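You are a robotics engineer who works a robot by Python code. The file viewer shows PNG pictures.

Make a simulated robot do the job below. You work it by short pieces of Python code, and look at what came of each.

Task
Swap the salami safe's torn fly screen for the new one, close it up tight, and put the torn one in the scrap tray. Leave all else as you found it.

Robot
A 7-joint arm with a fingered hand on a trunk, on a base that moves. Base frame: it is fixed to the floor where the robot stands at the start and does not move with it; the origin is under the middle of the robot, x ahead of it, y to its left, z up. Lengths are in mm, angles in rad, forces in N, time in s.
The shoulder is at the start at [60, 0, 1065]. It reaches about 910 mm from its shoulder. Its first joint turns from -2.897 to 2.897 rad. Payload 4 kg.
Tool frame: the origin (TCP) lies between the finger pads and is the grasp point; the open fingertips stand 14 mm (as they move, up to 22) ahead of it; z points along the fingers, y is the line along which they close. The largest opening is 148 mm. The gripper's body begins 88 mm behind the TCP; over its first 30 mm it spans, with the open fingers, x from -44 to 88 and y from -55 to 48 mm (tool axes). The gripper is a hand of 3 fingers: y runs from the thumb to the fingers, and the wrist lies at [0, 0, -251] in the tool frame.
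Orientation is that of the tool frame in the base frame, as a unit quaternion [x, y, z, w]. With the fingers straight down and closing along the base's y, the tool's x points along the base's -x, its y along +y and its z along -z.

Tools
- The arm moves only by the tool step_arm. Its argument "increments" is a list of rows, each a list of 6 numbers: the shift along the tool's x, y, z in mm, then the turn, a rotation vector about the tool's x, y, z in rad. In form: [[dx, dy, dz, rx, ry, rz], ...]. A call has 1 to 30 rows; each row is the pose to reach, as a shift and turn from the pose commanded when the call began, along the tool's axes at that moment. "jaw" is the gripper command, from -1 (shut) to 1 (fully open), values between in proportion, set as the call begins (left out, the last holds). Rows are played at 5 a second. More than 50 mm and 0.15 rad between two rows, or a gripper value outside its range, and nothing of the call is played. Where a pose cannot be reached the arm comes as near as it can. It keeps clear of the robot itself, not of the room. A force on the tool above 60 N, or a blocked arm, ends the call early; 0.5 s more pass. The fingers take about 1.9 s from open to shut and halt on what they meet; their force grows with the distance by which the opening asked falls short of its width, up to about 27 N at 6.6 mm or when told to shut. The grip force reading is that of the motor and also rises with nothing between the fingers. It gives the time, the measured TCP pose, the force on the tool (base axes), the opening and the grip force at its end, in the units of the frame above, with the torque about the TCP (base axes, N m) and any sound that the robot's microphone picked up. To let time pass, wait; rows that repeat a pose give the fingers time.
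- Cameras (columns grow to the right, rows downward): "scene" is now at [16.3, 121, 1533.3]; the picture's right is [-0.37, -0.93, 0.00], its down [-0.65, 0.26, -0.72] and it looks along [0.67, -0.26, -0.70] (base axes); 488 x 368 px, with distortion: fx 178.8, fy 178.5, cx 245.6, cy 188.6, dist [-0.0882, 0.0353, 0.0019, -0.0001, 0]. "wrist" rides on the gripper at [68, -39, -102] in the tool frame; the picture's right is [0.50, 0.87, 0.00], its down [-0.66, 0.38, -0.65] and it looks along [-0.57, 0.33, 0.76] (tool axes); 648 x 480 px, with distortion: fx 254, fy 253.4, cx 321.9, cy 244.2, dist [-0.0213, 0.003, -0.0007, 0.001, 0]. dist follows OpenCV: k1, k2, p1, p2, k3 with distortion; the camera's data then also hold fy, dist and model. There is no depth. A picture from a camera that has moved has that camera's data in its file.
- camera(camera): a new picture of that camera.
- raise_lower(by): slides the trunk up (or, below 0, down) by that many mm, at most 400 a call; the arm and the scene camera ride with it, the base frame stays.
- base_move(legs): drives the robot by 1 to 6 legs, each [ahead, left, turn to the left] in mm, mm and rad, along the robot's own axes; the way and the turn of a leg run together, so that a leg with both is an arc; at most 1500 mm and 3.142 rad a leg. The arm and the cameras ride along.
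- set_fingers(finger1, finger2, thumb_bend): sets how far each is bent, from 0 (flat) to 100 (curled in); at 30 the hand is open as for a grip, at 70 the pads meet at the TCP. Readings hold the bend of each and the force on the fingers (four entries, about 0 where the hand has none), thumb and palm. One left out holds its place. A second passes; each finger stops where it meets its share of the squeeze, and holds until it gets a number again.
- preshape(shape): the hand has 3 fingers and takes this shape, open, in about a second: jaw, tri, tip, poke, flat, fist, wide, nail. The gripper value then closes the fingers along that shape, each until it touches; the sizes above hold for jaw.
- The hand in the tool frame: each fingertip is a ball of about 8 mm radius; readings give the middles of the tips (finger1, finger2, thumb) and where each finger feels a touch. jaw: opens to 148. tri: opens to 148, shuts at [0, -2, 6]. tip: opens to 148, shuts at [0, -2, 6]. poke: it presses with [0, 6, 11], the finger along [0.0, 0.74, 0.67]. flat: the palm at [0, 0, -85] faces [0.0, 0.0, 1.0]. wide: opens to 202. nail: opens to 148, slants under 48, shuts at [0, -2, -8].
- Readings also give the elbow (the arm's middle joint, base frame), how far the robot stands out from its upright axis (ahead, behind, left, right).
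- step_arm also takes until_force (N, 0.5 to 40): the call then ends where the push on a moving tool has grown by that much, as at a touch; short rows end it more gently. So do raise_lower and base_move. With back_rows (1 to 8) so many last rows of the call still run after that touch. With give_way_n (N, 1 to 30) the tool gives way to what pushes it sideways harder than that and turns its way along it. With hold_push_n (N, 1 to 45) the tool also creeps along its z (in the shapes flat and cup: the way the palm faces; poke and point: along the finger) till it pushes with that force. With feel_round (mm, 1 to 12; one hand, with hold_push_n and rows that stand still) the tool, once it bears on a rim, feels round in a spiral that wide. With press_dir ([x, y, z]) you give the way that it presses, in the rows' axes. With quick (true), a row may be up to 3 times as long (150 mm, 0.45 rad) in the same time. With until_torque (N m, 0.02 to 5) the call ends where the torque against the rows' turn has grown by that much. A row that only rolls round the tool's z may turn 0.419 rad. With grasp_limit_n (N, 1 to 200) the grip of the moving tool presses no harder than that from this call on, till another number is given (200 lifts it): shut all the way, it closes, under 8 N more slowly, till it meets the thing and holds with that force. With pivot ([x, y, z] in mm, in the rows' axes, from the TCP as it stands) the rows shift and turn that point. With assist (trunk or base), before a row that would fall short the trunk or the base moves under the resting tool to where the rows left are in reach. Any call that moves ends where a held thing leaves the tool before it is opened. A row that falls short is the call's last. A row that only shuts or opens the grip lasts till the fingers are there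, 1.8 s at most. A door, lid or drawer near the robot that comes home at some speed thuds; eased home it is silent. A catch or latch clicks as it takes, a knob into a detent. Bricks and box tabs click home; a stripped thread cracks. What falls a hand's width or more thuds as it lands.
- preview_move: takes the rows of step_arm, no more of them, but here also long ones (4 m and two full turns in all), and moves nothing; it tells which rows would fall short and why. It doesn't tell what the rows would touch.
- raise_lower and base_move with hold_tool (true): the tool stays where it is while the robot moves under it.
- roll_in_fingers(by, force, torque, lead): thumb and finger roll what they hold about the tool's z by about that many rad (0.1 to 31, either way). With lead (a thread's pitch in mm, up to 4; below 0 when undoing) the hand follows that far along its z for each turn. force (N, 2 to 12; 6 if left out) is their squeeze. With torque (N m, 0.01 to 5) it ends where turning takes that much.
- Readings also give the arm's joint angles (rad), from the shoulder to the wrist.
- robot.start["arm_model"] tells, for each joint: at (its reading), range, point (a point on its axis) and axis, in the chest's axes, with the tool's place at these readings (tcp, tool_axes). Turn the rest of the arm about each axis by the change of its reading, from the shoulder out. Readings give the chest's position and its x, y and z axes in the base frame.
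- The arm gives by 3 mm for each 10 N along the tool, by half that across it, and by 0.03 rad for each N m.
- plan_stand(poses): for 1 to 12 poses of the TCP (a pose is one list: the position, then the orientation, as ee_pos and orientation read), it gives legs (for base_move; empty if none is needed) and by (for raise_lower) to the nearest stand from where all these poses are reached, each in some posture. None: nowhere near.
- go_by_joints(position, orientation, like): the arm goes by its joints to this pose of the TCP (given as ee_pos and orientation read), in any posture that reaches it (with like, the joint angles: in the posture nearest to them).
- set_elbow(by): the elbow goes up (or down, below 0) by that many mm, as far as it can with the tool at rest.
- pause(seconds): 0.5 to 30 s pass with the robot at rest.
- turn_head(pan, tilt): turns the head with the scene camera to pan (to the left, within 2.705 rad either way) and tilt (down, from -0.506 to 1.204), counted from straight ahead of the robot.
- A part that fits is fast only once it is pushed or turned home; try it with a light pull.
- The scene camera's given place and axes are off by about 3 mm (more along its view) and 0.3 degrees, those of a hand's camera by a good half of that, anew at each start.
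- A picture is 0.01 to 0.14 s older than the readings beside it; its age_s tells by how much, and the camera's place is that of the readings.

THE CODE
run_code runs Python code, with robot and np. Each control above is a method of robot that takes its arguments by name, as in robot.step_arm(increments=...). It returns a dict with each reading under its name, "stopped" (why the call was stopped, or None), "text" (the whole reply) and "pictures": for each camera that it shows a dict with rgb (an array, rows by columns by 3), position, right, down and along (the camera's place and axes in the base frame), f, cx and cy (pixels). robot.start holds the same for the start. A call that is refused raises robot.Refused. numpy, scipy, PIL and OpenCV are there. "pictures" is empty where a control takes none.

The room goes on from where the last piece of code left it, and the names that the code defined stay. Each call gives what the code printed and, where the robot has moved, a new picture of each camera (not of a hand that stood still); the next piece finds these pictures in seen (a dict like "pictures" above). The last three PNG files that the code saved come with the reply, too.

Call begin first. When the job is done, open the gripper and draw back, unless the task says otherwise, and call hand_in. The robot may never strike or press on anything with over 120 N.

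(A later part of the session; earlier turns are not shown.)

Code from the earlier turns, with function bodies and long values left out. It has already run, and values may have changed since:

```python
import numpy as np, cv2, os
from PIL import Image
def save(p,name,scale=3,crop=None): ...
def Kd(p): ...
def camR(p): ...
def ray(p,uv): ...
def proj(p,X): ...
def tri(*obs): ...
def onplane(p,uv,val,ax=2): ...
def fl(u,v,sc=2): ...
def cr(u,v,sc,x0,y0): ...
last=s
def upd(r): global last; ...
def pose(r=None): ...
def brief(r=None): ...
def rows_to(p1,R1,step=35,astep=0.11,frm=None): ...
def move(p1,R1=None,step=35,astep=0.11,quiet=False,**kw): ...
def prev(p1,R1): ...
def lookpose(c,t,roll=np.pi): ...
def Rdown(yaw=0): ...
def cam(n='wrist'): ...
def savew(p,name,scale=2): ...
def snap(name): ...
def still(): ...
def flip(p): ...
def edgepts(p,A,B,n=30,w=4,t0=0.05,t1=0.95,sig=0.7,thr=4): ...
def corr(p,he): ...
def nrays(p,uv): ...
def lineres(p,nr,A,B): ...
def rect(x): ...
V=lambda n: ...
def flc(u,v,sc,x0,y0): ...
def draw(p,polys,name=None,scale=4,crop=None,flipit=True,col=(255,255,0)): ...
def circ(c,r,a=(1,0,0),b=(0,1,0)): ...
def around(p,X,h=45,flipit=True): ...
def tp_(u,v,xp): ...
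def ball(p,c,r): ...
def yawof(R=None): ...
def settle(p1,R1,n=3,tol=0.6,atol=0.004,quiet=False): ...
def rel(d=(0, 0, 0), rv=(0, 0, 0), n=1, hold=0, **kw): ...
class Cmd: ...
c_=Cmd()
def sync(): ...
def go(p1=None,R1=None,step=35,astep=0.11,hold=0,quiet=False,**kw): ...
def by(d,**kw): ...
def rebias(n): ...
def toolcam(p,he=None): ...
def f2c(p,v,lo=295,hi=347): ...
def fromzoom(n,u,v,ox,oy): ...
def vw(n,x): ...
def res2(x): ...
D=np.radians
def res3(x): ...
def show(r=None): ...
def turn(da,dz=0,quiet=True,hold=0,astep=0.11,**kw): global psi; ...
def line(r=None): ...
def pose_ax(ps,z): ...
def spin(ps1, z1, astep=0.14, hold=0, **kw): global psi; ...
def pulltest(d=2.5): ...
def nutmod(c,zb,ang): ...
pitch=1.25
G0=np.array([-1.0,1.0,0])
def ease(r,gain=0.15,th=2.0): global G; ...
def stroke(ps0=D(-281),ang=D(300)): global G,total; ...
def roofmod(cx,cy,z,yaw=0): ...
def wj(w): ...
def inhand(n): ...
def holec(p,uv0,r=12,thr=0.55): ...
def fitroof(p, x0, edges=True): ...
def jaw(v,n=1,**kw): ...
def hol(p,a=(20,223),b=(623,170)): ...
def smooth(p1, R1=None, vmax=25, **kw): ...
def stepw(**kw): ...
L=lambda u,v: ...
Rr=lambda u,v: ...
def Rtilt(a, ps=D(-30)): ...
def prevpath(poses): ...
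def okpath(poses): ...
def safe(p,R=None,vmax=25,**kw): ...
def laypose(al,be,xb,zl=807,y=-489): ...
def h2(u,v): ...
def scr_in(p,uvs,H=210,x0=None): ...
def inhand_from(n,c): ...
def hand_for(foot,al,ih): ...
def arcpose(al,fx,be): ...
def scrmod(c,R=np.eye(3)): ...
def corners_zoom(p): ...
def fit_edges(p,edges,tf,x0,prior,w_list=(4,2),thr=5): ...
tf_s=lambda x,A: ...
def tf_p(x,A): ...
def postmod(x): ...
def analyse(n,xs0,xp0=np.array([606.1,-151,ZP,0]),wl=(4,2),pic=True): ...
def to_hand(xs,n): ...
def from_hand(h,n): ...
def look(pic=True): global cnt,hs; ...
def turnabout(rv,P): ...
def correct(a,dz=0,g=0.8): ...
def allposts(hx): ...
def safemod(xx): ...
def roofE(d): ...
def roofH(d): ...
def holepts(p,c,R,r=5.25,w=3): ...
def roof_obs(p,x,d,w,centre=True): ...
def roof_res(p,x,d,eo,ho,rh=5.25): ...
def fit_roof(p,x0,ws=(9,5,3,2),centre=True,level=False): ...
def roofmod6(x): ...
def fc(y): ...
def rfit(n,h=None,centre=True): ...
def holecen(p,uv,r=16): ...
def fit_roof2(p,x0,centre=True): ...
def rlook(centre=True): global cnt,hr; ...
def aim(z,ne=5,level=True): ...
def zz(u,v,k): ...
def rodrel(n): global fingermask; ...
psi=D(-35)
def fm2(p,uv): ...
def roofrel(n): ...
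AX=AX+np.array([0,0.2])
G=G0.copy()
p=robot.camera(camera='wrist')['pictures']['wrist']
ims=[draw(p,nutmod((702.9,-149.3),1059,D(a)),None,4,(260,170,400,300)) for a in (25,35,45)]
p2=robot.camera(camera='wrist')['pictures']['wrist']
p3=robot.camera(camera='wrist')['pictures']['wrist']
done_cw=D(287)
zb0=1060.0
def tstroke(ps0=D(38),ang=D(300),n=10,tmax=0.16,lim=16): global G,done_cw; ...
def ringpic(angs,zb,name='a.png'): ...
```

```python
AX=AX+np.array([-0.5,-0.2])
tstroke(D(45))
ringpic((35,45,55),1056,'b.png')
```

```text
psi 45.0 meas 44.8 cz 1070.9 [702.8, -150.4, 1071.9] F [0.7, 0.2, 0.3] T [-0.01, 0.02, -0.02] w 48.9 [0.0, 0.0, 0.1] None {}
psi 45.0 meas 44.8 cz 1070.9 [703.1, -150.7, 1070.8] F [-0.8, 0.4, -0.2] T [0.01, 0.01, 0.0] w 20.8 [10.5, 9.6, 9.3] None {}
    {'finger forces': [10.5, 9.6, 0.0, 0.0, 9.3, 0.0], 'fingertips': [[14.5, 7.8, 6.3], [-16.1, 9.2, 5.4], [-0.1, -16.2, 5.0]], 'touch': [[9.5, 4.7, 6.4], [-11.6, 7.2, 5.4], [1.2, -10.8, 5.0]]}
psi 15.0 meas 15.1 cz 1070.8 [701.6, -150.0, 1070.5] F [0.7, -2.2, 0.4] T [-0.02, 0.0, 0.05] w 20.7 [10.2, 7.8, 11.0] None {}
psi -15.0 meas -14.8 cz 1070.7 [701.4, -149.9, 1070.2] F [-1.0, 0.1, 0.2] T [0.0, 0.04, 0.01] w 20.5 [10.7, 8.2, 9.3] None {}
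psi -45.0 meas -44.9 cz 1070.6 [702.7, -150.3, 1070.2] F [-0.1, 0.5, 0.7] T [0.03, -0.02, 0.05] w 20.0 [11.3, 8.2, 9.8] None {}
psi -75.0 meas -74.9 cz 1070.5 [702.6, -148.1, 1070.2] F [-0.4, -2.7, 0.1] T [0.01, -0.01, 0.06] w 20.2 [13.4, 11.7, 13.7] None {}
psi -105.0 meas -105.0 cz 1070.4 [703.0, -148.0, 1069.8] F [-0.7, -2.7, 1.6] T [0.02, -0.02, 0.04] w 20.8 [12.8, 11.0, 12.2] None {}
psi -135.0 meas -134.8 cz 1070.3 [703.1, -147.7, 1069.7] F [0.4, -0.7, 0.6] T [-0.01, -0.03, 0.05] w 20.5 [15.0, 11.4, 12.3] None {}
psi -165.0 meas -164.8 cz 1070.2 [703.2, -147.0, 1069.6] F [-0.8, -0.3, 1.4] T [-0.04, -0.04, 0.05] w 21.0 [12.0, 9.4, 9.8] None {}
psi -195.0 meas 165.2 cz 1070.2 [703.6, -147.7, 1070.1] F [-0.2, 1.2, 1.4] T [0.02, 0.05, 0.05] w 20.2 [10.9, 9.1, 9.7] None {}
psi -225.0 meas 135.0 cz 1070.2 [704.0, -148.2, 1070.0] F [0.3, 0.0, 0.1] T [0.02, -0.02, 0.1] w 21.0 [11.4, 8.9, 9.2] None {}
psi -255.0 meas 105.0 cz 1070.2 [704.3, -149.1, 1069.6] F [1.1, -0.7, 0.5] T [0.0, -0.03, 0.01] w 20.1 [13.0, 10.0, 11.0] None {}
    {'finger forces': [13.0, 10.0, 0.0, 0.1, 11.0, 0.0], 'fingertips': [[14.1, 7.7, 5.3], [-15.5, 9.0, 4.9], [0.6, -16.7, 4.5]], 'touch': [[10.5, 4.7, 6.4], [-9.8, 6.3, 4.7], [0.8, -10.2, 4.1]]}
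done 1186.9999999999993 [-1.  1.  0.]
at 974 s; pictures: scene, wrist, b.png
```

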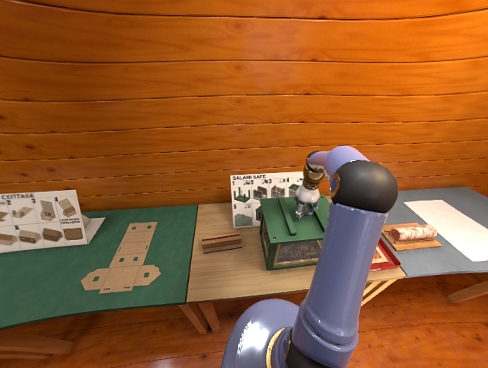

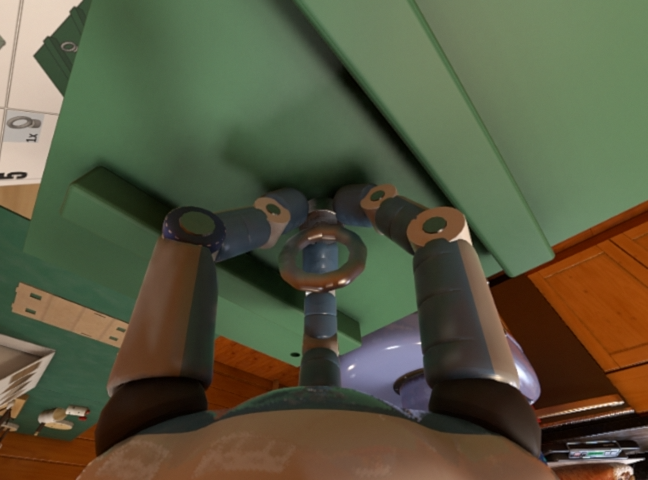

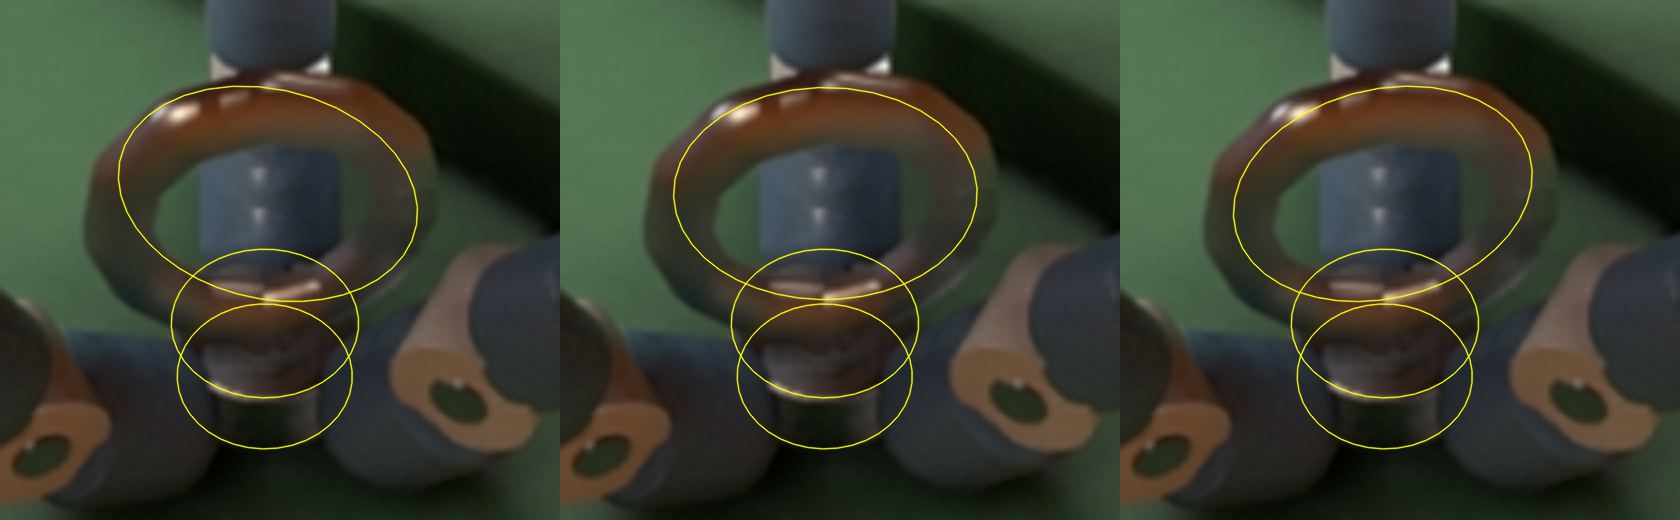

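```python
tstroke(D(50),n=20,tmax=0.14)
ringpic((100,110,120),1055,'b.png')
```

```text
psi 50.0 meas 50.0 cz 1070.9 [702.5, -150.3, 1070.6] F [0.2, 0.9, -0.2] T [-0.02, 0.01, -0.03] w 49.6 [0.1, 0.0, 0.0] None {}
psi 50.0 meas 49.8 cz 1070.9 [702.4, -150.6, 1070.2] F [0.3, -0.7, -0.1] T [0.04, 0.0, 0.0] w 20.0 [9.0, 8.9, 8.9] None {}
    {'finger forces': [9.0, 8.9, 0.1, 0.1, 8.9, 0.1], 'fingertips': [[13.4, 8.2, 5.4], [-16.0, 8.6, 4.8], [-0.1, -16.2, 4.7]], 'touch': [[9.2, 5.8, 5.7], [-11.0, 5.7, 5.2], [-1.6, -11.2, 5.2]]}
psi 35.0 meas 35.3 cz 1070.8 [702.1, -149.9, 1070.2] F [1.4, -0.7, 0.0] T [0.02, -0.02, 0.11] w 20.7 [9.4, 9.7, 9.7] None {}
psi 20.0 meas 20.0 cz 1070.8 [701.6, -149.8, 1070.1] F [-1.4, -0.8, -0.1] T [-0.01, -0.01, 0.04] w 21.1 [9.6, 10.2, 9.4] None {}
psi 5.0 meas 5.0 cz 1070.7 [700.6, -151.0, 1071.1] F [-3.0, -1.4, 0.2] T [0.0, 0.03, 0.06] w 19.7 [13.5, 13.9, 13.3] None {}
psi -10.0 meas -10.0 cz 1070.7 [701.9, -149.9, 1070.0] F [-2.9, -2.3, 0.1] T [-0.03, 0.04, 0.03] w 20.1 [13.1, 14.2, 13.7] None {}
psi -25.0 meas -24.7 cz 1070.6 [701.9, -149.5, 1069.8] F [-3.4, -0.3, 1.1] T [-0.02, -0.01, 0.04] w 20.2 [13.6, 15.2, 14.1] None {}
psi -40.0 meas -39.6 cz 1070.6 [700.8, -149.0, 1070.6] F [-2.3, -0.5, 0.4] T [-0.03, 0.05, 0.02] w 20.6 [12.9, 15.6, 13.5] None {}
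psi -55.0 meas -54.8 cz 1070.5 [700.4, -147.8, 1068.8] F [-0.7, 1.4, 1.8] T [-0.01, 0.01, 0.04] w 21.1 [10.0, 12.5, 9.0] None {}
psi -70.0 meas -69.6 cz 1070.5 [700.8, -147.6, 1068.9] F [0.2, 0.3, 0.4] T [0.05, 0.01, 0.03] w 19.6 [9.9, 12.2, 8.8] None {}
psi -85.0 meas -84.8 cz 1070.4 [701.5, -147.9, 1069.3] F [0.3, -0.4, 0.5] T [0.03, 0.01, 0.05] w 19.6 [9.7, 12.3, 8.0] None {}
psi -100.0 meas -100.0 cz 1070.4 [702.0, -147.6, 1069.1] F [0.6, -0.5, 1.1] T [-0.03, -0.01, 0.05] w 20.4 [10.9, 13.5, 9.6] None {}
psi -115.0 meas -115.0 cz 1070.3 [701.9, -147.0, 1068.5] F [1.0, 0.8, 0.4] T [0.04, -0.04, 0.06] w 20.8 [9.6, 12.2, 8.4] None {}
psi -130.0 meas -129.9 cz 1070.3 [702.0, -147.1, 1068.5] F [3.4, 1.4, 0.1] T [0.05, -0.04, 0.06] w 19.8 [13.3, 15.1, 11.2] None {}
psi -145.0 meas -144.9 cz 1070.2 [704.0, -146.1, 1069.7] F [1.3, 2.5, 1.7] T [0.03, -0.03, 0.05] w 20.3 [13.7, 16.1, 12.9] None {}
psi -160.0 meas -160.0 cz 1070.2 [703.0, -147.8, 1068.7] F [2.2, -1.7, 1.0] T [-0.02, -0.02, 0.06] w 20.7 [10.9, 13.5, 8.7] None {}
psi -175.0 meas -174.7 cz 1070.2 [703.3, -148.1, 1068.7] F [2.8, -0.2, 0.1] T [-0.03, -0.03, 0.03] w 20.1 [13.5, 16.4, 12.2] None {}
psi -190.0 meas 170.0 cz 1070.2 [704.6, -147.2, 1070.2] F [3.0, -1.1, 1.1] T [0.03, -0.02, 0.02] w 19.7 [13.8, 16.2, 11.9] None {}
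psi -205.0 meas 155.2 cz 1070.2 [704.8, -147.7, 1070.0] F [2.2, -1.7, -0.8] T [-0.04, -0.09, 0.05] w 21.0 [14.0, 16.1, 11.3] None {}
psi -220.0 meas 140.1 cz 1070.2 [704.2, -149.2, 1069.2] F [2.7, -2.2, 1.7] T [-0.01, -0.06, 0.05] w 21.0 [13.7, 15.7, 11.7] None {}
psi -235.0 meas 125.1 cz 1070.2 [705.4, -150.8, 1068.6] F [2.9, -1.8, 2.0] T [-0.03, -0.04, 0.03] w 21.0 [13.7, 15.5, 12.1] None {}
psi -250.0 meas 110.4 cz 1070.2 [705.1, -151.3, 1068.6] F [2.1, -2.9, 0.6] T [-0.03, -0.04, 0.06] w 21.0 [13.5, 15.5, 12.3] None {}
    {'finger forces': [13.5, 15.5, 0.0, 0.0, 12.3, 0.0], 'fingertips': [[12.9, 7.8, 5.3], [-15.9, 9.6, 5.6], [-0.2, -16.3, 5.5]], 'touch': [[8.1, 6.4, 4.2], [-11.2, 7.4, 5.6], [-0.1, -10.3, 5.0]]}
done 1487.000000000001 [-1.  1.  0.]
at 1006 s; pictures: scene, wrist, b.png
```

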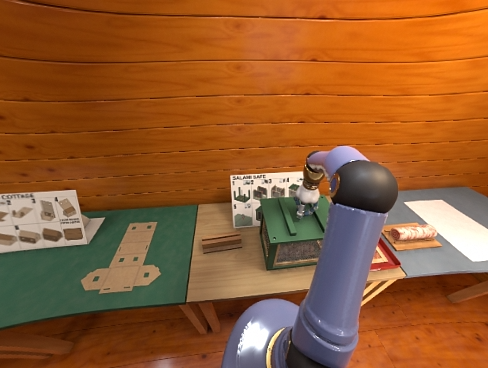

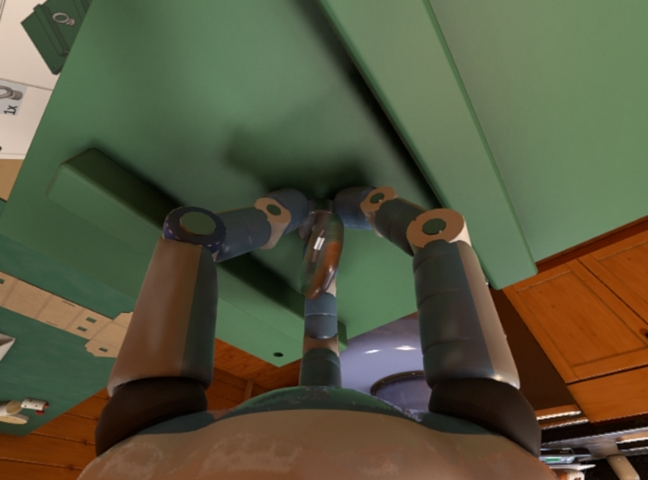

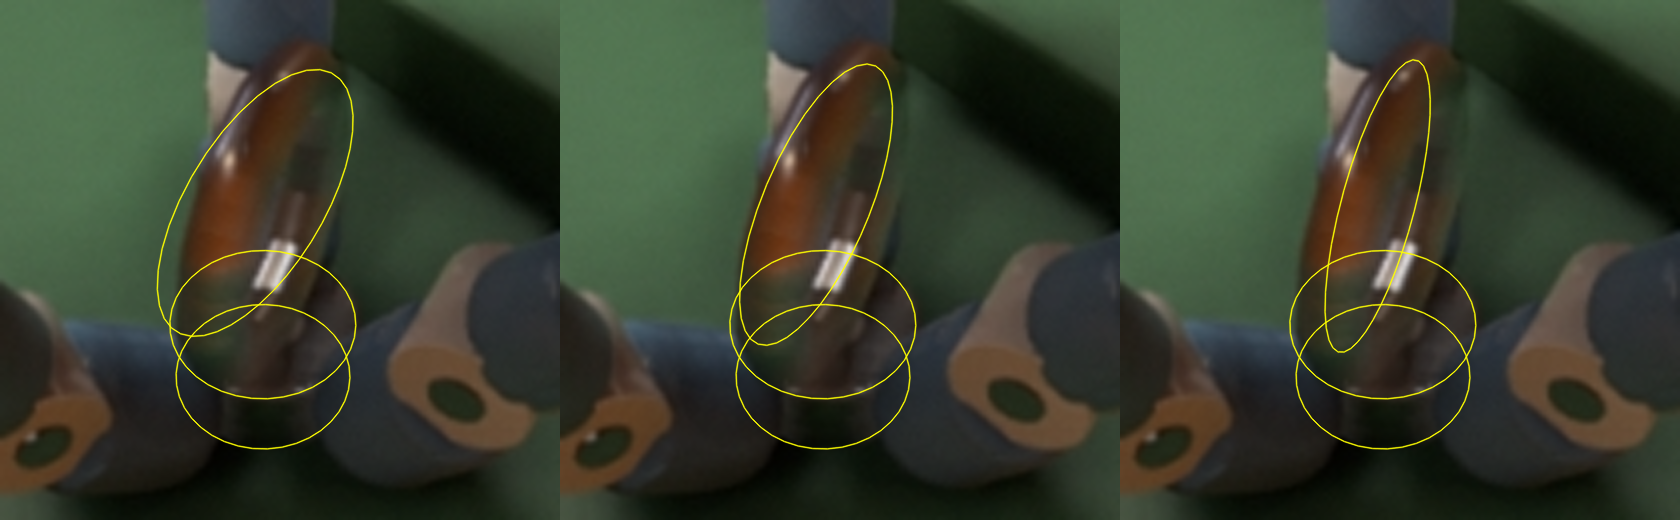

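```python
tstroke(D(56),n=20,tmax=0.14)
a=np.degrees(psi)+60
ringpic((a-10,a,a+10),1055,'b.png');print(a%180)
```

```text
psi 56.0 meas 56.1 cz 1070.9 [702.4, -149.9, 1069.7] F [0.9, -0.2, 0.3] T [0.04, 0.02, 0.01] w 48.4 [0.7, 0.2, 0.1] None {}
psi 56.0 meas 56.1 cz 1070.9 [702.7, -150.4, 1069.1] F [-0.7, -0.5, 0.4] T [-0.03, -0.02, 0.0] w 18.2 [13.2, 14.2, 15.0] None {}
    {'finger forces': [13.2, 14.2, 0.1, 0.1, 15.0, 0.0], 'fingertips': [[14.0, 8.9, 5.2], [-14.0, 9.7, 6.2], [-0.3, -15.3, 5.5]], 'touch': [[10.1, 5.8, 4.5], [-10.5, 5.3, 6.2], [-0.2, -11.3, 5.2]]}
psi 41.0 meas 41.0 cz 1070.8 [703.0, -150.0, 1069.1] F [-0.2, 2.6, -0.3] T [-0.01, 0.0, 0.05] w 18.4 [14.2, 15.4, 15.5] None {}
psi 26.0 meas 26.2 cz 1070.8 [703.0, -150.0, 1069.1] F [-0.5, 2.5, 0.1] T [0.02, 0.02, 0.03] w 18.4 [13.9, 15.9, 16.3] None {}
psi 11.0 meas 11.0 cz 1070.7 [702.5, -149.9, 1069.1] F [3.4, 2.1, 0.7] T [-0.01, -0.03, 0.08] w 18.4 [12.0, 16.2, 17.2] None {}
psi -4.0 meas -3.7 cz 1070.7 [703.1, -149.3, 1068.9] F [2.1, 1.2, 0.6] T [0.01, -0.04, 0.06] w 18.4 [12.0, 15.6, 18.9] None {}
psi -19.0 meas -18.9 cz 1070.6 [703.3, -149.3, 1069.0] F [1.7, 1.2, 0.2] T [-0.02, -0.03, 0.04] w 18.4 [12.9, 16.1, 17.1] None {}
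psi -34.0 meas -33.7 cz 1070.6 [703.2, -149.3, 1069.0] F [2.7, 2.1, -0.1] T [-0.02, -0.01, 0.05] w 18.4 [12.7, 16.5, 17.1] None {}
psi -49.0 meas -48.9 cz 1070.5 [703.3, -149.3, 1069.0] F [4.0, 0.6, 0.5] T [-0.03, 0.01, 0.07] w 18.4 [12.9, 16.3, 19.7] None {}
psi -64.0 meas -63.8 cz 1070.5 [703.6, -149.5, 1068.9] F [2.2, 0.0, 0.4] T [-0.06, 0.03, 0.08] w 18.5 [13.4, 17.0, 21.2] None {}
psi -79.0 meas -78.7 cz 1070.4 [703.6, -149.7, 1069.3] F [3.2, 0.4, 1.1] T [-0.04, 0.04, 0.08] w 18.5 [13.2, 15.9, 21.7] None {}
psi -94.0 meas -93.9 cz 1070.4 [703.6, -149.7, 1069.3] F [2.8, -2.1, 0.7] T [-0.04, 0.04, 0.07] w 18.5 [12.6, 17.5, 20.5] None {}
psi -109.0 meas -109.0 cz 1070.3 [703.5, -149.9, 1069.3] F [3.6, -1.7, 1.1] T [-0.03, 0.08, 0.04] w 18.5 [13.1, 16.4, 21.5] None {}
psi -124.0 meas -123.8 cz 1070.3 [703.3, -150.1, 1069.2] F [3.3, -1.7, 3.5] T [0.01, 0.05, 0.09] w 18.5 [14.1, 16.2, 23.5] None {}
psi -139.0 meas -138.7 cz 1070.2 [703.3, -150.0, 1069.2] F [-0.5, -5.1, 2.9] T [0.01, 0.1, 0.09] w 18.8 [13.5, 17.0, 23.4] None {}
psi -154.0 meas -154.0 cz 1070.2 [703.2, -150.0, 1069.3] F [0.1, -3.2, -0.8] T [0.02, 0.07, 0.09] w 18.8 [12.5, 16.3, 20.7] None {}
psi -169.0 meas -169.0 cz 1070.2 [703.1, -150.0, 1069.2] F [-2.1, -4.0, 0.0] T [0.0, 0.02, 0.09] w 18.8 [12.9, 16.6, 21.6] None {}
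psi -184.0 meas 176.0 cz 1070.2 [702.5, -149.7, 1068.8] F [-2.0, -3.2, 0.8] T [0.02, 0.03, 0.11] w 18.5 [12.8, 16.8, 21.5] None {}
psi -199.0 meas 161.1 cz 1070.2 [702.6, -149.8, 1068.9] F [-5.9, -0.4, 0.7] T [0.07, -0.01, 0.07] w 18.5 [11.9, 17.4, 22.4] None {}
psi -214.0 meas 146.3 cz 1070.2 [702.2, -149.8, 1068.8] F [-2.7, -0.7, 0.2] T [0.01, 0.04, 0.05] w 18.7 [11.9, 17.2, 22.4] None {}
psi -229.0 meas 131.2 cz 1070.2 [702.4, -149.9, 1068.8] F [-5.6, 0.8, 0.9] T [0.01, -0.02, 0.1] w 18.7 [11.8, 18.1, 21.8] None {}
psi -244.0 meas 116.2 cz 1070.2 [702.1, -149.6, 1068.9] F [-3.5, 0.9, 1.3] T [0.05, -0.05, 0.12] w 18.6 [11.9, 16.8, 22.7] None {}
    {'finger forces': [11.9, 16.8, 0.0, 0.0, 22.7, 0.0], 'fingertips': [[13.8, 8.5, 5.8], [-14.1, 7.3, 5.9], [0.3, -16.5, 6.4]], 'touch': [[11.7, 5.6, 5.8], [-11.0, 5.3, 5.7], [-0.7, -12.7, 7.9]]}
done 1787.0000000000027 [-1.  1.  0.]
175.99999999999991
at 1034 s; pictures: scene, wrist, b.png
```

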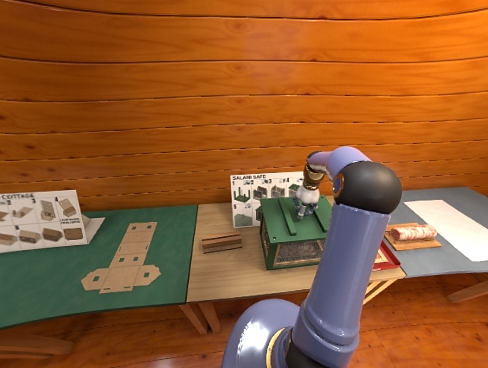

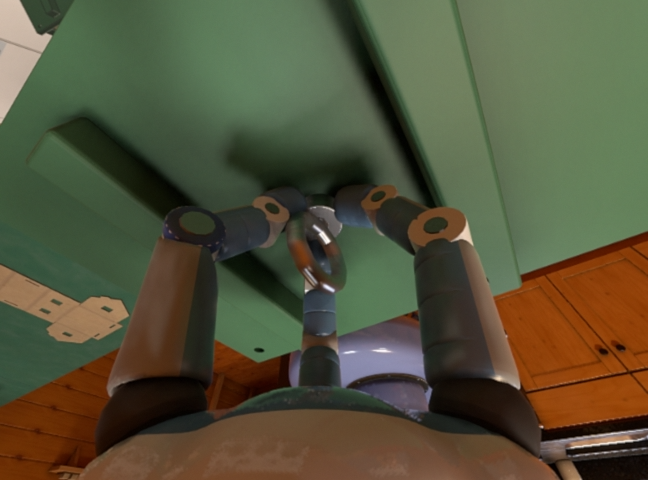

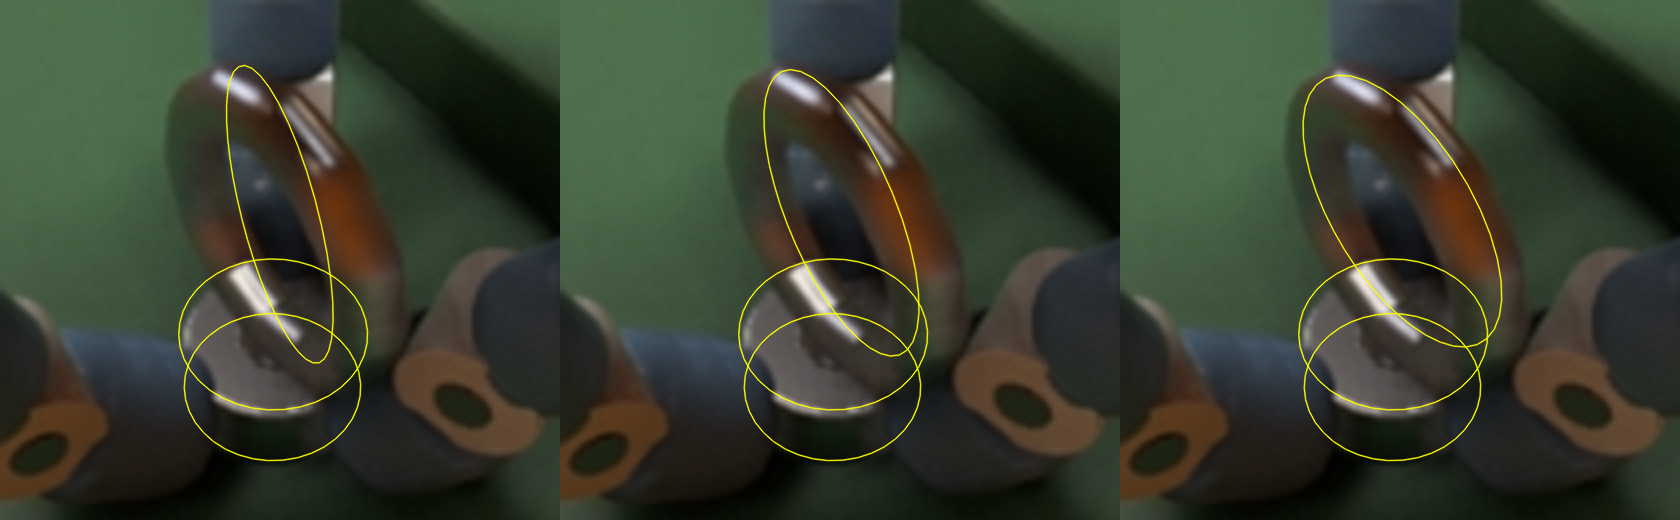

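```python
def tstroke2(ps0,ang,n,tmax=0.16,lim=16,zg=1071.4):
    global done_cw,G
    jaw(-0.35,2);G=G0.copy();spin(psi,zg+1.0);spin(ps0,zg+1.0);spin(ps0,zg,hold=1);line()
    jaw(-1,3,grasp_limit_n=lim);line();show()
    for k in range(n):
        r=spin(psi-ang/n,zg,hold=1);done_cw+=ang/n
        line()
        if r['stopped'] or np.linalg.norm(r['wrist_force'])>9 or abs(r['wrist_torque'][2])>tmax: print('STOP');break
    show();print('done',np.degrees(done_cw),G)
tstroke2(D(63),D(300),30)
a=np.degrees(psi)+120
ringpic((a-10,a,a+10),1055,'b.png');print(a%180)
```

```text
psi 63.0 meas 63.2 cz 1071.4 [703.1, -151.3, 1069.1] F [0.7, -0.5, -0.2] T [0.04, 0.02, -0.04] w 47.8 [0.0, 0.0, 0.0] None {}
psi 63.0 meas 63.1 cz 1071.4 [704.7, -150.4, 1068.4] F [0.5, 0.8, -0.5] T [0.06, -0.03, -0.03] w 18.9 [11.1, 11.5, 11.1] None {}
    {'finger forces': [11.1, 11.5, 0.0, 0.1, 11.1, 0.0], 'fingertips': [[15.0, 9.1, 5.4], [-15.6, 7.7, 5.7], [0.4, -14.4, 5.0]], 'touch': [[10.5, 6.9, 5.0], [-11.1, 6.5, 6.9], [0.9, -9.9, 4.4]]}
psi 53.0 meas 53.5 cz 1071.4 [705.0, -150.1, 1068.3] F [2.5, 3.1, 0.6] T [0.05, -0.02, 0.04] w 18.8 [14.8, 13.8, 15.1] None {}
psi 43.0 meas 43.3 cz 1071.4 [704.7, -150.5, 1068.4] F [2.2, 1.2, 1.0] T [0.06, -0.03, 0.04] w 18.5 [14.2, 13.2, 14.4] None {}
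psi 33.0 meas 32.9 cz 1071.4 [704.5, -150.5, 1068.3] F [3.0, -1.2, 1.1] T [0.0, -0.01, 0.09] w 18.4 [14.5, 13.3, 14.8] None {}
psi 23.0 meas 23.2 cz 1071.4 [703.5, -151.4, 1069.3] F [5.6, -0.7, -0.2] T [0.04, -0.06, 0.03] w 18.0 [13.4, 14.4, 15.3] None {}
psi 13.0 meas 13.1 cz 1071.4 [703.5, -151.6, 1069.3] F [1.6, -0.5, -0.2] T [0.03, -0.03, 0.04] w 17.9 [14.5, 13.7, 14.4] None {}
psi 3.0 meas 3.1 cz 1071.4 [703.4, -151.8, 1069.2] F [3.6, -2.5, -0.5] T [0.01, -0.04, 0.07] w 18.1 [15.2, 13.9, 15.5] None {}
psi -7.0 meas -6.8 cz 1071.4 [703.1, -151.9, 1069.1] F [5.5, -4.3, -0.4] T [0.0, -0.05, 0.05] w 18.2 [14.9, 14.1, 15.9] None {}
psi -17.0 meas -16.8 cz 1071.4 [702.9, -150.1, 1068.8] F [6.2, -3.4, 0.2] T [-0.02, -0.04, 0.1] w 18.2 [14.8, 14.7, 15.6] None {}
psi -27.0 meas -27.1 cz 1071.4 [702.6, -150.2, 1068.8] F [5.3, -3.0, 0.5] T [0.01, -0.01, 0.1] w 18.2 [15.0, 14.4, 16.2] None {}
psi -37.0 meas -37.1 cz 1071.4 [699.6, -151.1, 1068.0] F [-0.8, -2.6, 0.0] T [-0.04, -0.08, 0.02] w 17.5 [12.8, 18.1, 13.2] None {}
psi -47.0 meas -46.7 cz 1071.4 [700.4, -149.3, 1069.6] F [-3.6, -2.6, -0.2] T [-0.03, -0.02, 0.11] w 18.1 [13.3, 16.5, 14.4] None {}
psi -57.0 meas -56.6 cz 1071.4 [700.2, -147.9, 1069.3] F [-2.7, 0.5, -0.1] T [-0.06, -0.01, 0.14] w 17.7 [13.8, 17.5, 13.7] None {}
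psi -67.0 meas -66.6 cz 1071.4 [698.8, -147.9, 1068.7] F [-2.6, 0.1, -0.2] T [0.0, -0.04, 0.26] w 17.7 [15.0, 17.7, 14.0] None {}
STOP
    {'finger forces': [15.0, 17.7, 0.0, 0.0, 14.0, 0.0], 'fingertips': [[12.8, 7.2, 4.2], [-16.3, 8.5, 5.4], [0.2, -13.8, 5.6]], 'touch': [[7.6, 5.9, 4.9], [-13.1, 5.1, 4.7], [-0.3, -9.7, 5.5]]}
done 1917.0000000000043 [-1.  1.  0.]
53.0
at 1057 s; pictures: scene, wrist, b.png
```

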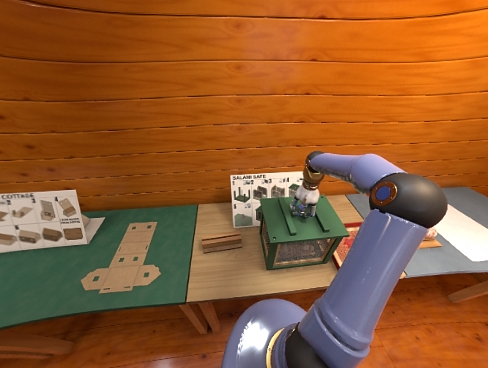

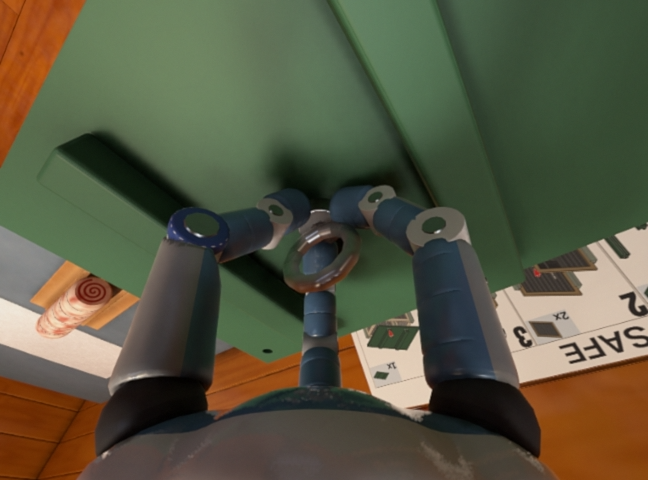

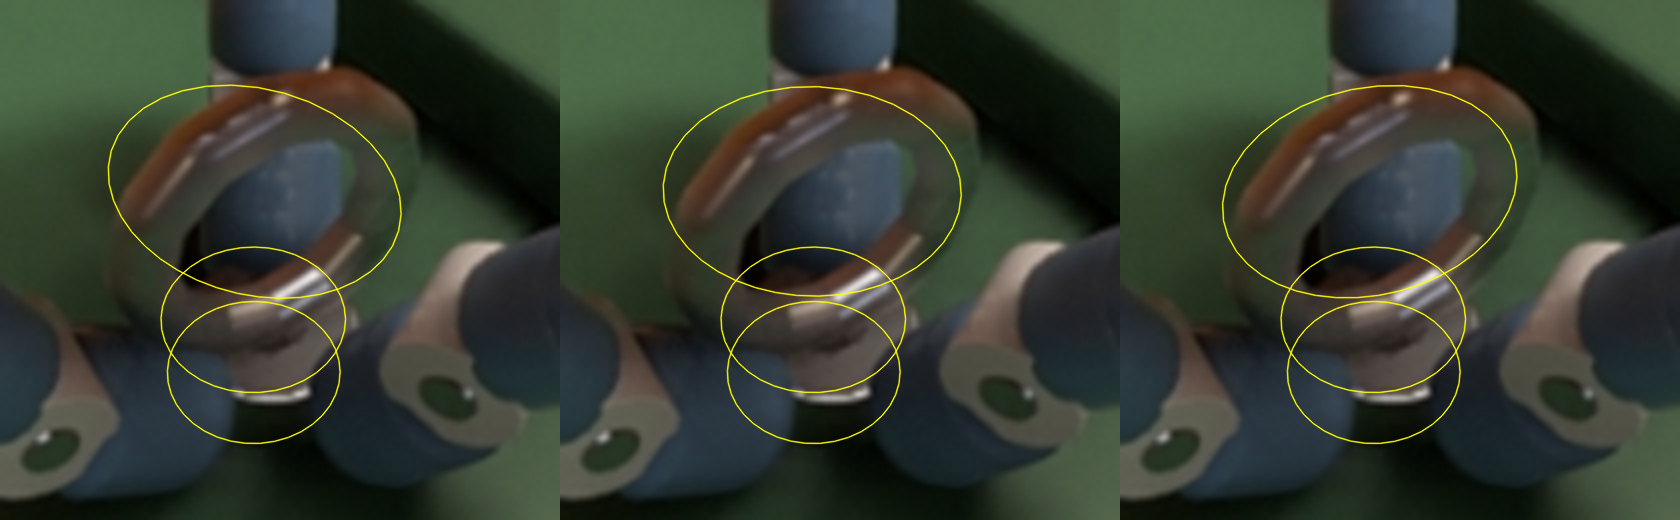

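```python
def ringimg(angs,zb=1055):
    q=robot.camera(camera='wrist')['pictures']['wrist']
    return np.hstack([draw(q,nutmod((702.6,-149.3),zb,D(a)),None,4,(260,170,400,300)) for a in angs])
ims=[ringimg((70,80,90))]
still();line()
for k in range(3):
    r=spin(psi-D(4),c_.p[2],hold=2);line();show()
    if r['stopped'] or np.linalg.norm(r['wrist_force'])>9 or abs(r['wrist_torque'][2])>0.36: print('STOP');break
ims.append(ringimg((70,80,90)))
Image.fromarray(np.vstack(ims)).save('b.png')
```

```text
psi -67.0 meas -66.6 cz 1071.4 [698.8, -147.9, 1068.7] F [-3.6, 0.3, 0.1] T [-0.02, 0.0, 0.21] w 17.7 [14.8, 17.5, 14.3] None {}
psi -71.0 meas -70.6 cz 1071.4 [698.9, -147.9, 1068.8] F [-3.3, -1.0, -0.7] T [0.0, 0.01, 0.26] w 17.7 [14.6, 17.9, 14.4] None {}
    {'finger forces': [14.6, 17.9, 0.0, 0.0, 14.4, 0.1], 'fingertips': [[13.5, 7.4, 4.7], [-16.3, 8.5, 5.4], [0.2, -13.8, 5.6]], 'touch': [[8.2, 6.9, 5.1], [-13.0, 6.5, 6.0], [-1.6, -8.6, 4.5]]}
psi -75.0 meas -74.5 cz 1071.4 [700.1, -147.8, 1069.5] F [-3.3, 1.1, 1.4] T [0.0, -0.02, 0.21] w 17.7 [13.5, 19.4, 15.4] None {}
    {'finger forces': [13.5, 19.4, 0.0, 0.1, 15.4, 0.2], 'fingertips': [[11.9, 8.1, 4.7], [-16.2, 7.6, 6.5], [0.2, -13.8, 5.6]], 'touch': [[7.6, 6.7, 5.2], [-13.4, 6.9, 7.1], [-1.3, -9.5, 4.6]]}
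psi -79.0 meas -78.4 cz 1071.4 [700.3, -147.9, 1069.5] F [-1.6, 0.5, -0.5] T [-0.02, -0.01, 0.34] w 17.8 [14.4, 19.6, 15.3] None {}
    {'finger forces': [14.4, 19.6, 0.0, 0.0, 15.3, 0.0], 'fingertips': [[12.6, 8.4, 4.9], [-16.2, 7.6, 6.5], [0.2, -13.8, 5.6]], 'touch': [[8.1, 7.0, 5.1], [-13.5, 4.8, 6.9], [-1.0, -9.5, 5.2]]}
at 1060 s; pictures: scene, wrist, b.png
```

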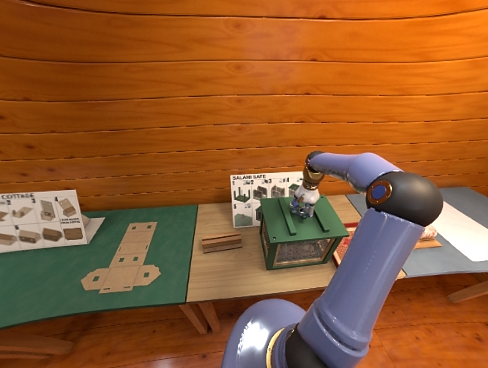

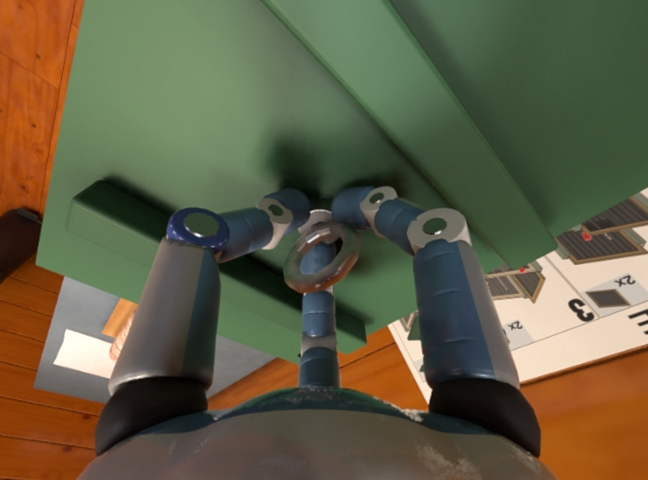

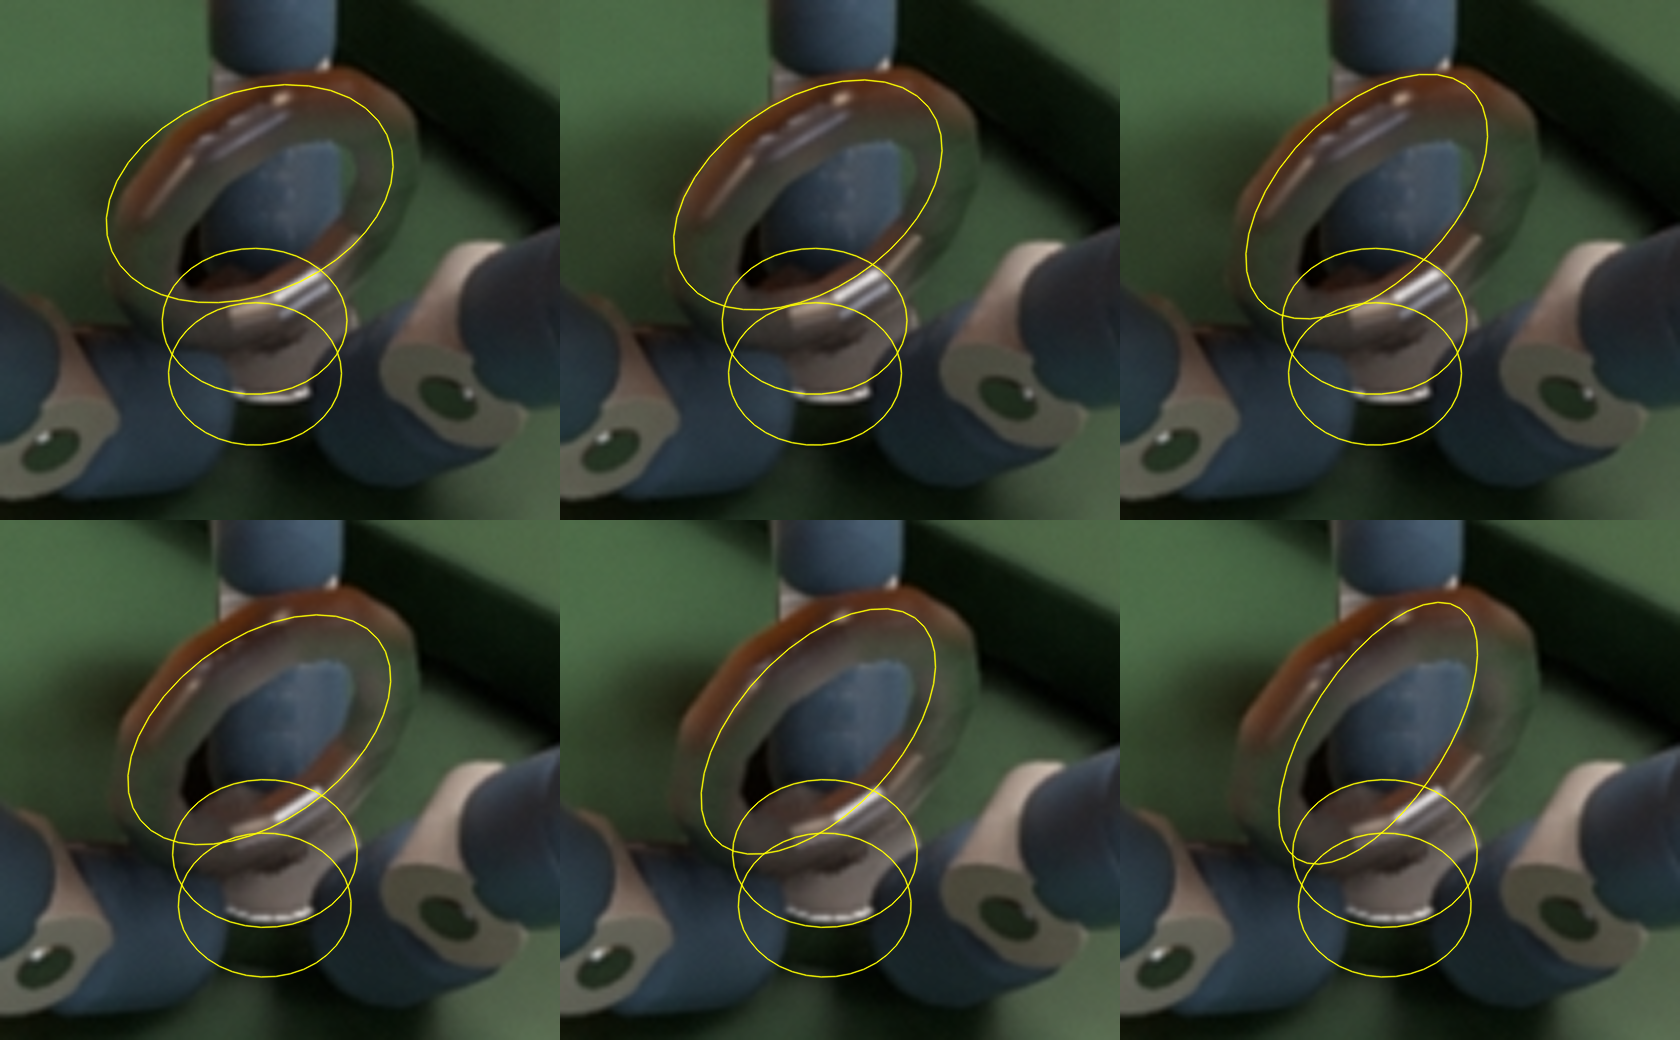

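```python
def Tmean(n=3):
    t=[still()['wrist_torque'][2] for i in range(n)];return float(np.mean(t))
print('T',Tmean())
for k in range(4):
    r=spin(psi-D(3.5),c_.p[2],hold=2);line();t=Tmean(2);print('   T',t,last['fingertips'])
    if r['stopped'] or np.linalg.norm(r['wrist_force'])>9 or t>0.40: print('STOP');break
Image.fromarray(ringimg((50,60,70))).save('b.png')
```

```text
T 0.2866666666666667
psi -82.5 meas -81.9 cz 1071.4 [700.4, -148.1, 1069.4] F [-4.3, 1.8, -0.3] T [0.03, -0.01, 0.21] w 17.6 [13.0, 17.6, 14.2] None {}
   T 0.2 [[12.6, 8.4, 4.9], [-17.6, 8.7, 5.7], [-0.1, -14.2, 5.1]]
psi -86.0 meas -85.8 cz 1071.4 [700.4, -147.8, 1069.8] F [-2.5, -0.8, 0.6] T [0.03, 0.02, 0.18] w 17.6 [13.2, 17.9, 13.9] None {}
   T 0.23 [[13.6, 8.5, 5.0], [-15.9, 8.5, 5.9], [-0.1, -14.2, 5.1]]
psi -89.5 meas -89.2 cz 1071.4 [701.1, -148.9, 1068.8] F [3.1, -2.3, 0.3] T [0.03, 0.07, 0.14] w 18.9 [8.8, 15.5, 16.7] None {}
   T 0.034999999999999996 [[10.9, 12.0, 5.2], [-13.4, 8.5, 5.3], [0.0, -16.0, 6.5]]
psi -93.0 meas -92.8 cz 1071.4 [702.8, -150.6, 1068.7] F [4.1, -4.8, 0.8] T [-0.02, 0.02, 0.0] w 18.5 [10.5, 15.6, 18.1] None {}
   T 0.025 [[15.4, 7.4, 5.5], [-13.7, 9.4, 5.5], [-0.2, -16.2, 5.1]]
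at 1069 s; pictures: scene, wrist, b.png
```

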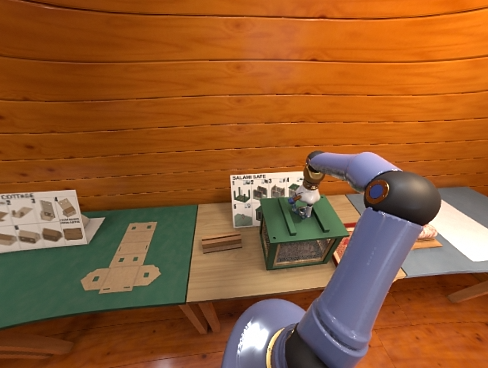

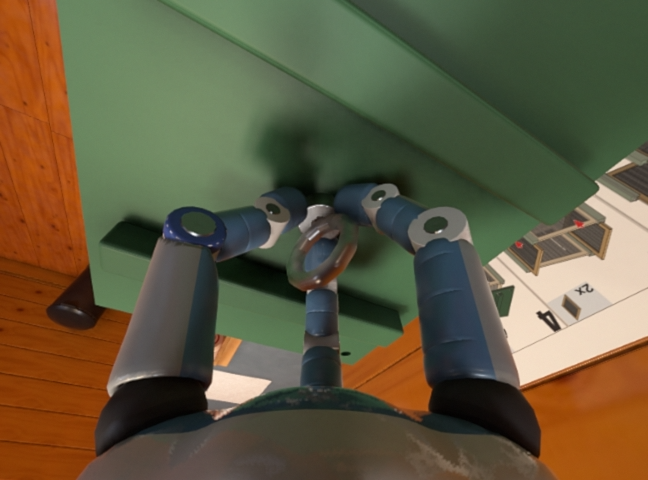

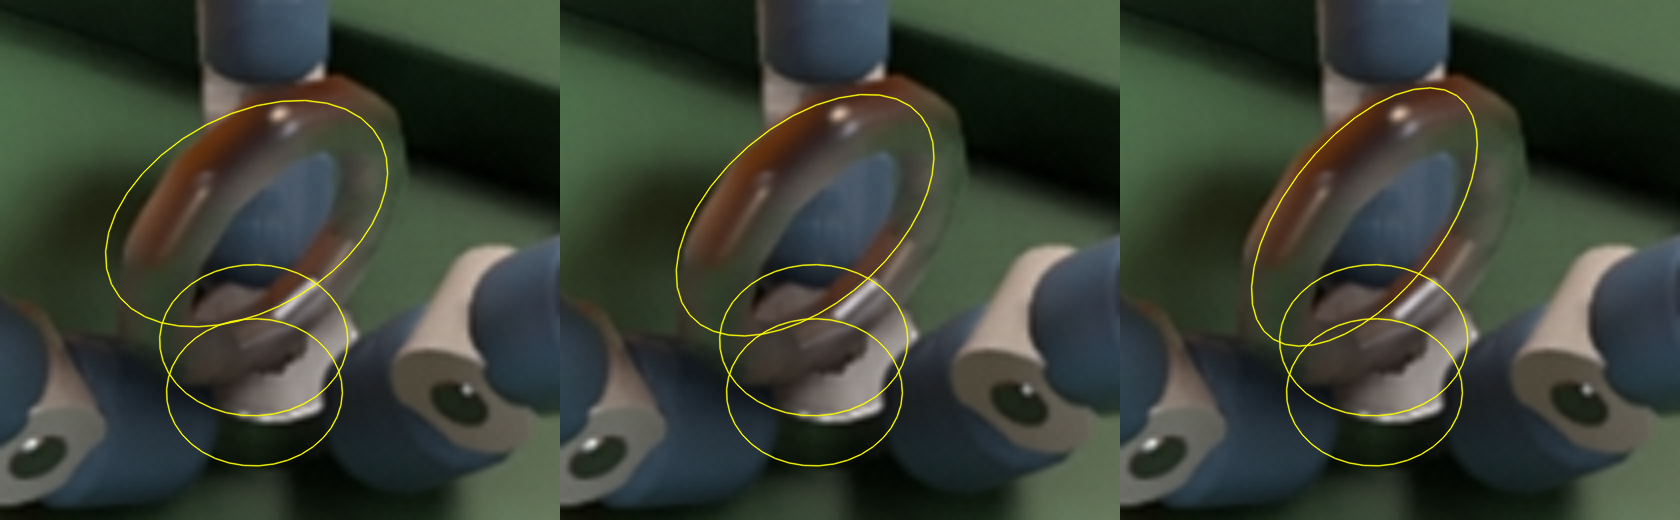

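```python
print(last['text'][:200]);print([k for k in last if k not in ('pictures','text')])
_known=set(last.keys())
def upd(r):
    global last
    if 'ee_pos' in r: last=r
    ex={k:r[k] for k in r if k not in _known}
    if ex: print('  extra',ex)
    for l in r.get('text','').split('\n'):
        if any(k in l.lower() for k in ('sound','click','thud','crack','heard')): print('   >>',l)
    return r
jaw(-0.35,3);G=G0.copy();spin(psi,1072.6,hold=1);line()
ims=[ringimg((55,62,69))]
spin(D(-30),1072.6,hold=2);line()
ims.append(ringimg((55,62,69)))
spin(D(2),1072.6,hold=2);line()
ims.append(ringimg((55,62,69)))
Image.fromarray(np.vstack(ims)).save('b.png')
```

```text
time: 1069.2
ee_pos: [702.9, -150.5, 1068.8]
orientation: [0.724, 0.689, 0.001, 0.001]
wrist_force: [4.4, -4.9, 0.4]
mean force: [4.6, -4.57, 0.23]
wrist_torque: [0.0, 0.03, 0.0]
width: 19.0
grasp_for
['stopped', 'time', 'ee_pos', 'orientation', 'wrist_force', 'mean force', 'wrist_torque', 'width', 'grasp_force', 'shape', 'bend', 'finger forces', 'fingertips', 'touch', 'joint angles', 'elbow', 'trunk travel left (down, up)', 'robot x, y, heading', 'stands out', 'chest position', 'chest axes', 'head pan, tilt']
  extra {"joints allow a turn about the tool's z of": [3.316, -3.491]}
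  extra {"joints allow a turn about the tool's z of": [3.316, -3.491]}
psi -93.0 meas -92.8 cz 1072.6 [702.0, -148.6, 1071.0] F [-0.7, -0.4, 0.0] T [0.05, -0.01, 0.01] w 49.2 [0.1, 0.0, 0.0] None {}
  extra {"joints allow a turn about the tool's z of": [4.363, -2.443]}
psi -30.0 meas -29.9 cz 1072.6 [702.2, -148.9, 1070.3] F [-0.2, 0.4, 0.7] T [0.03, -0.02, -0.01] w 49.2 [0.0, 0.0, 0.1] None {}
  extra {"joints allow a turn about the tool's z of": [5.061, -1.92]}
psi 2.0 meas 2.4 cz 1072.6 [701.7, -149.4, 1070.5] F [0.8, 0.3, -0.3] T [0.0, -0.01, -0.02] w 49.2 [0.1, 0.0, 0.0] None {}
at 1077 s; pictures: scene, wrist, b.png
```

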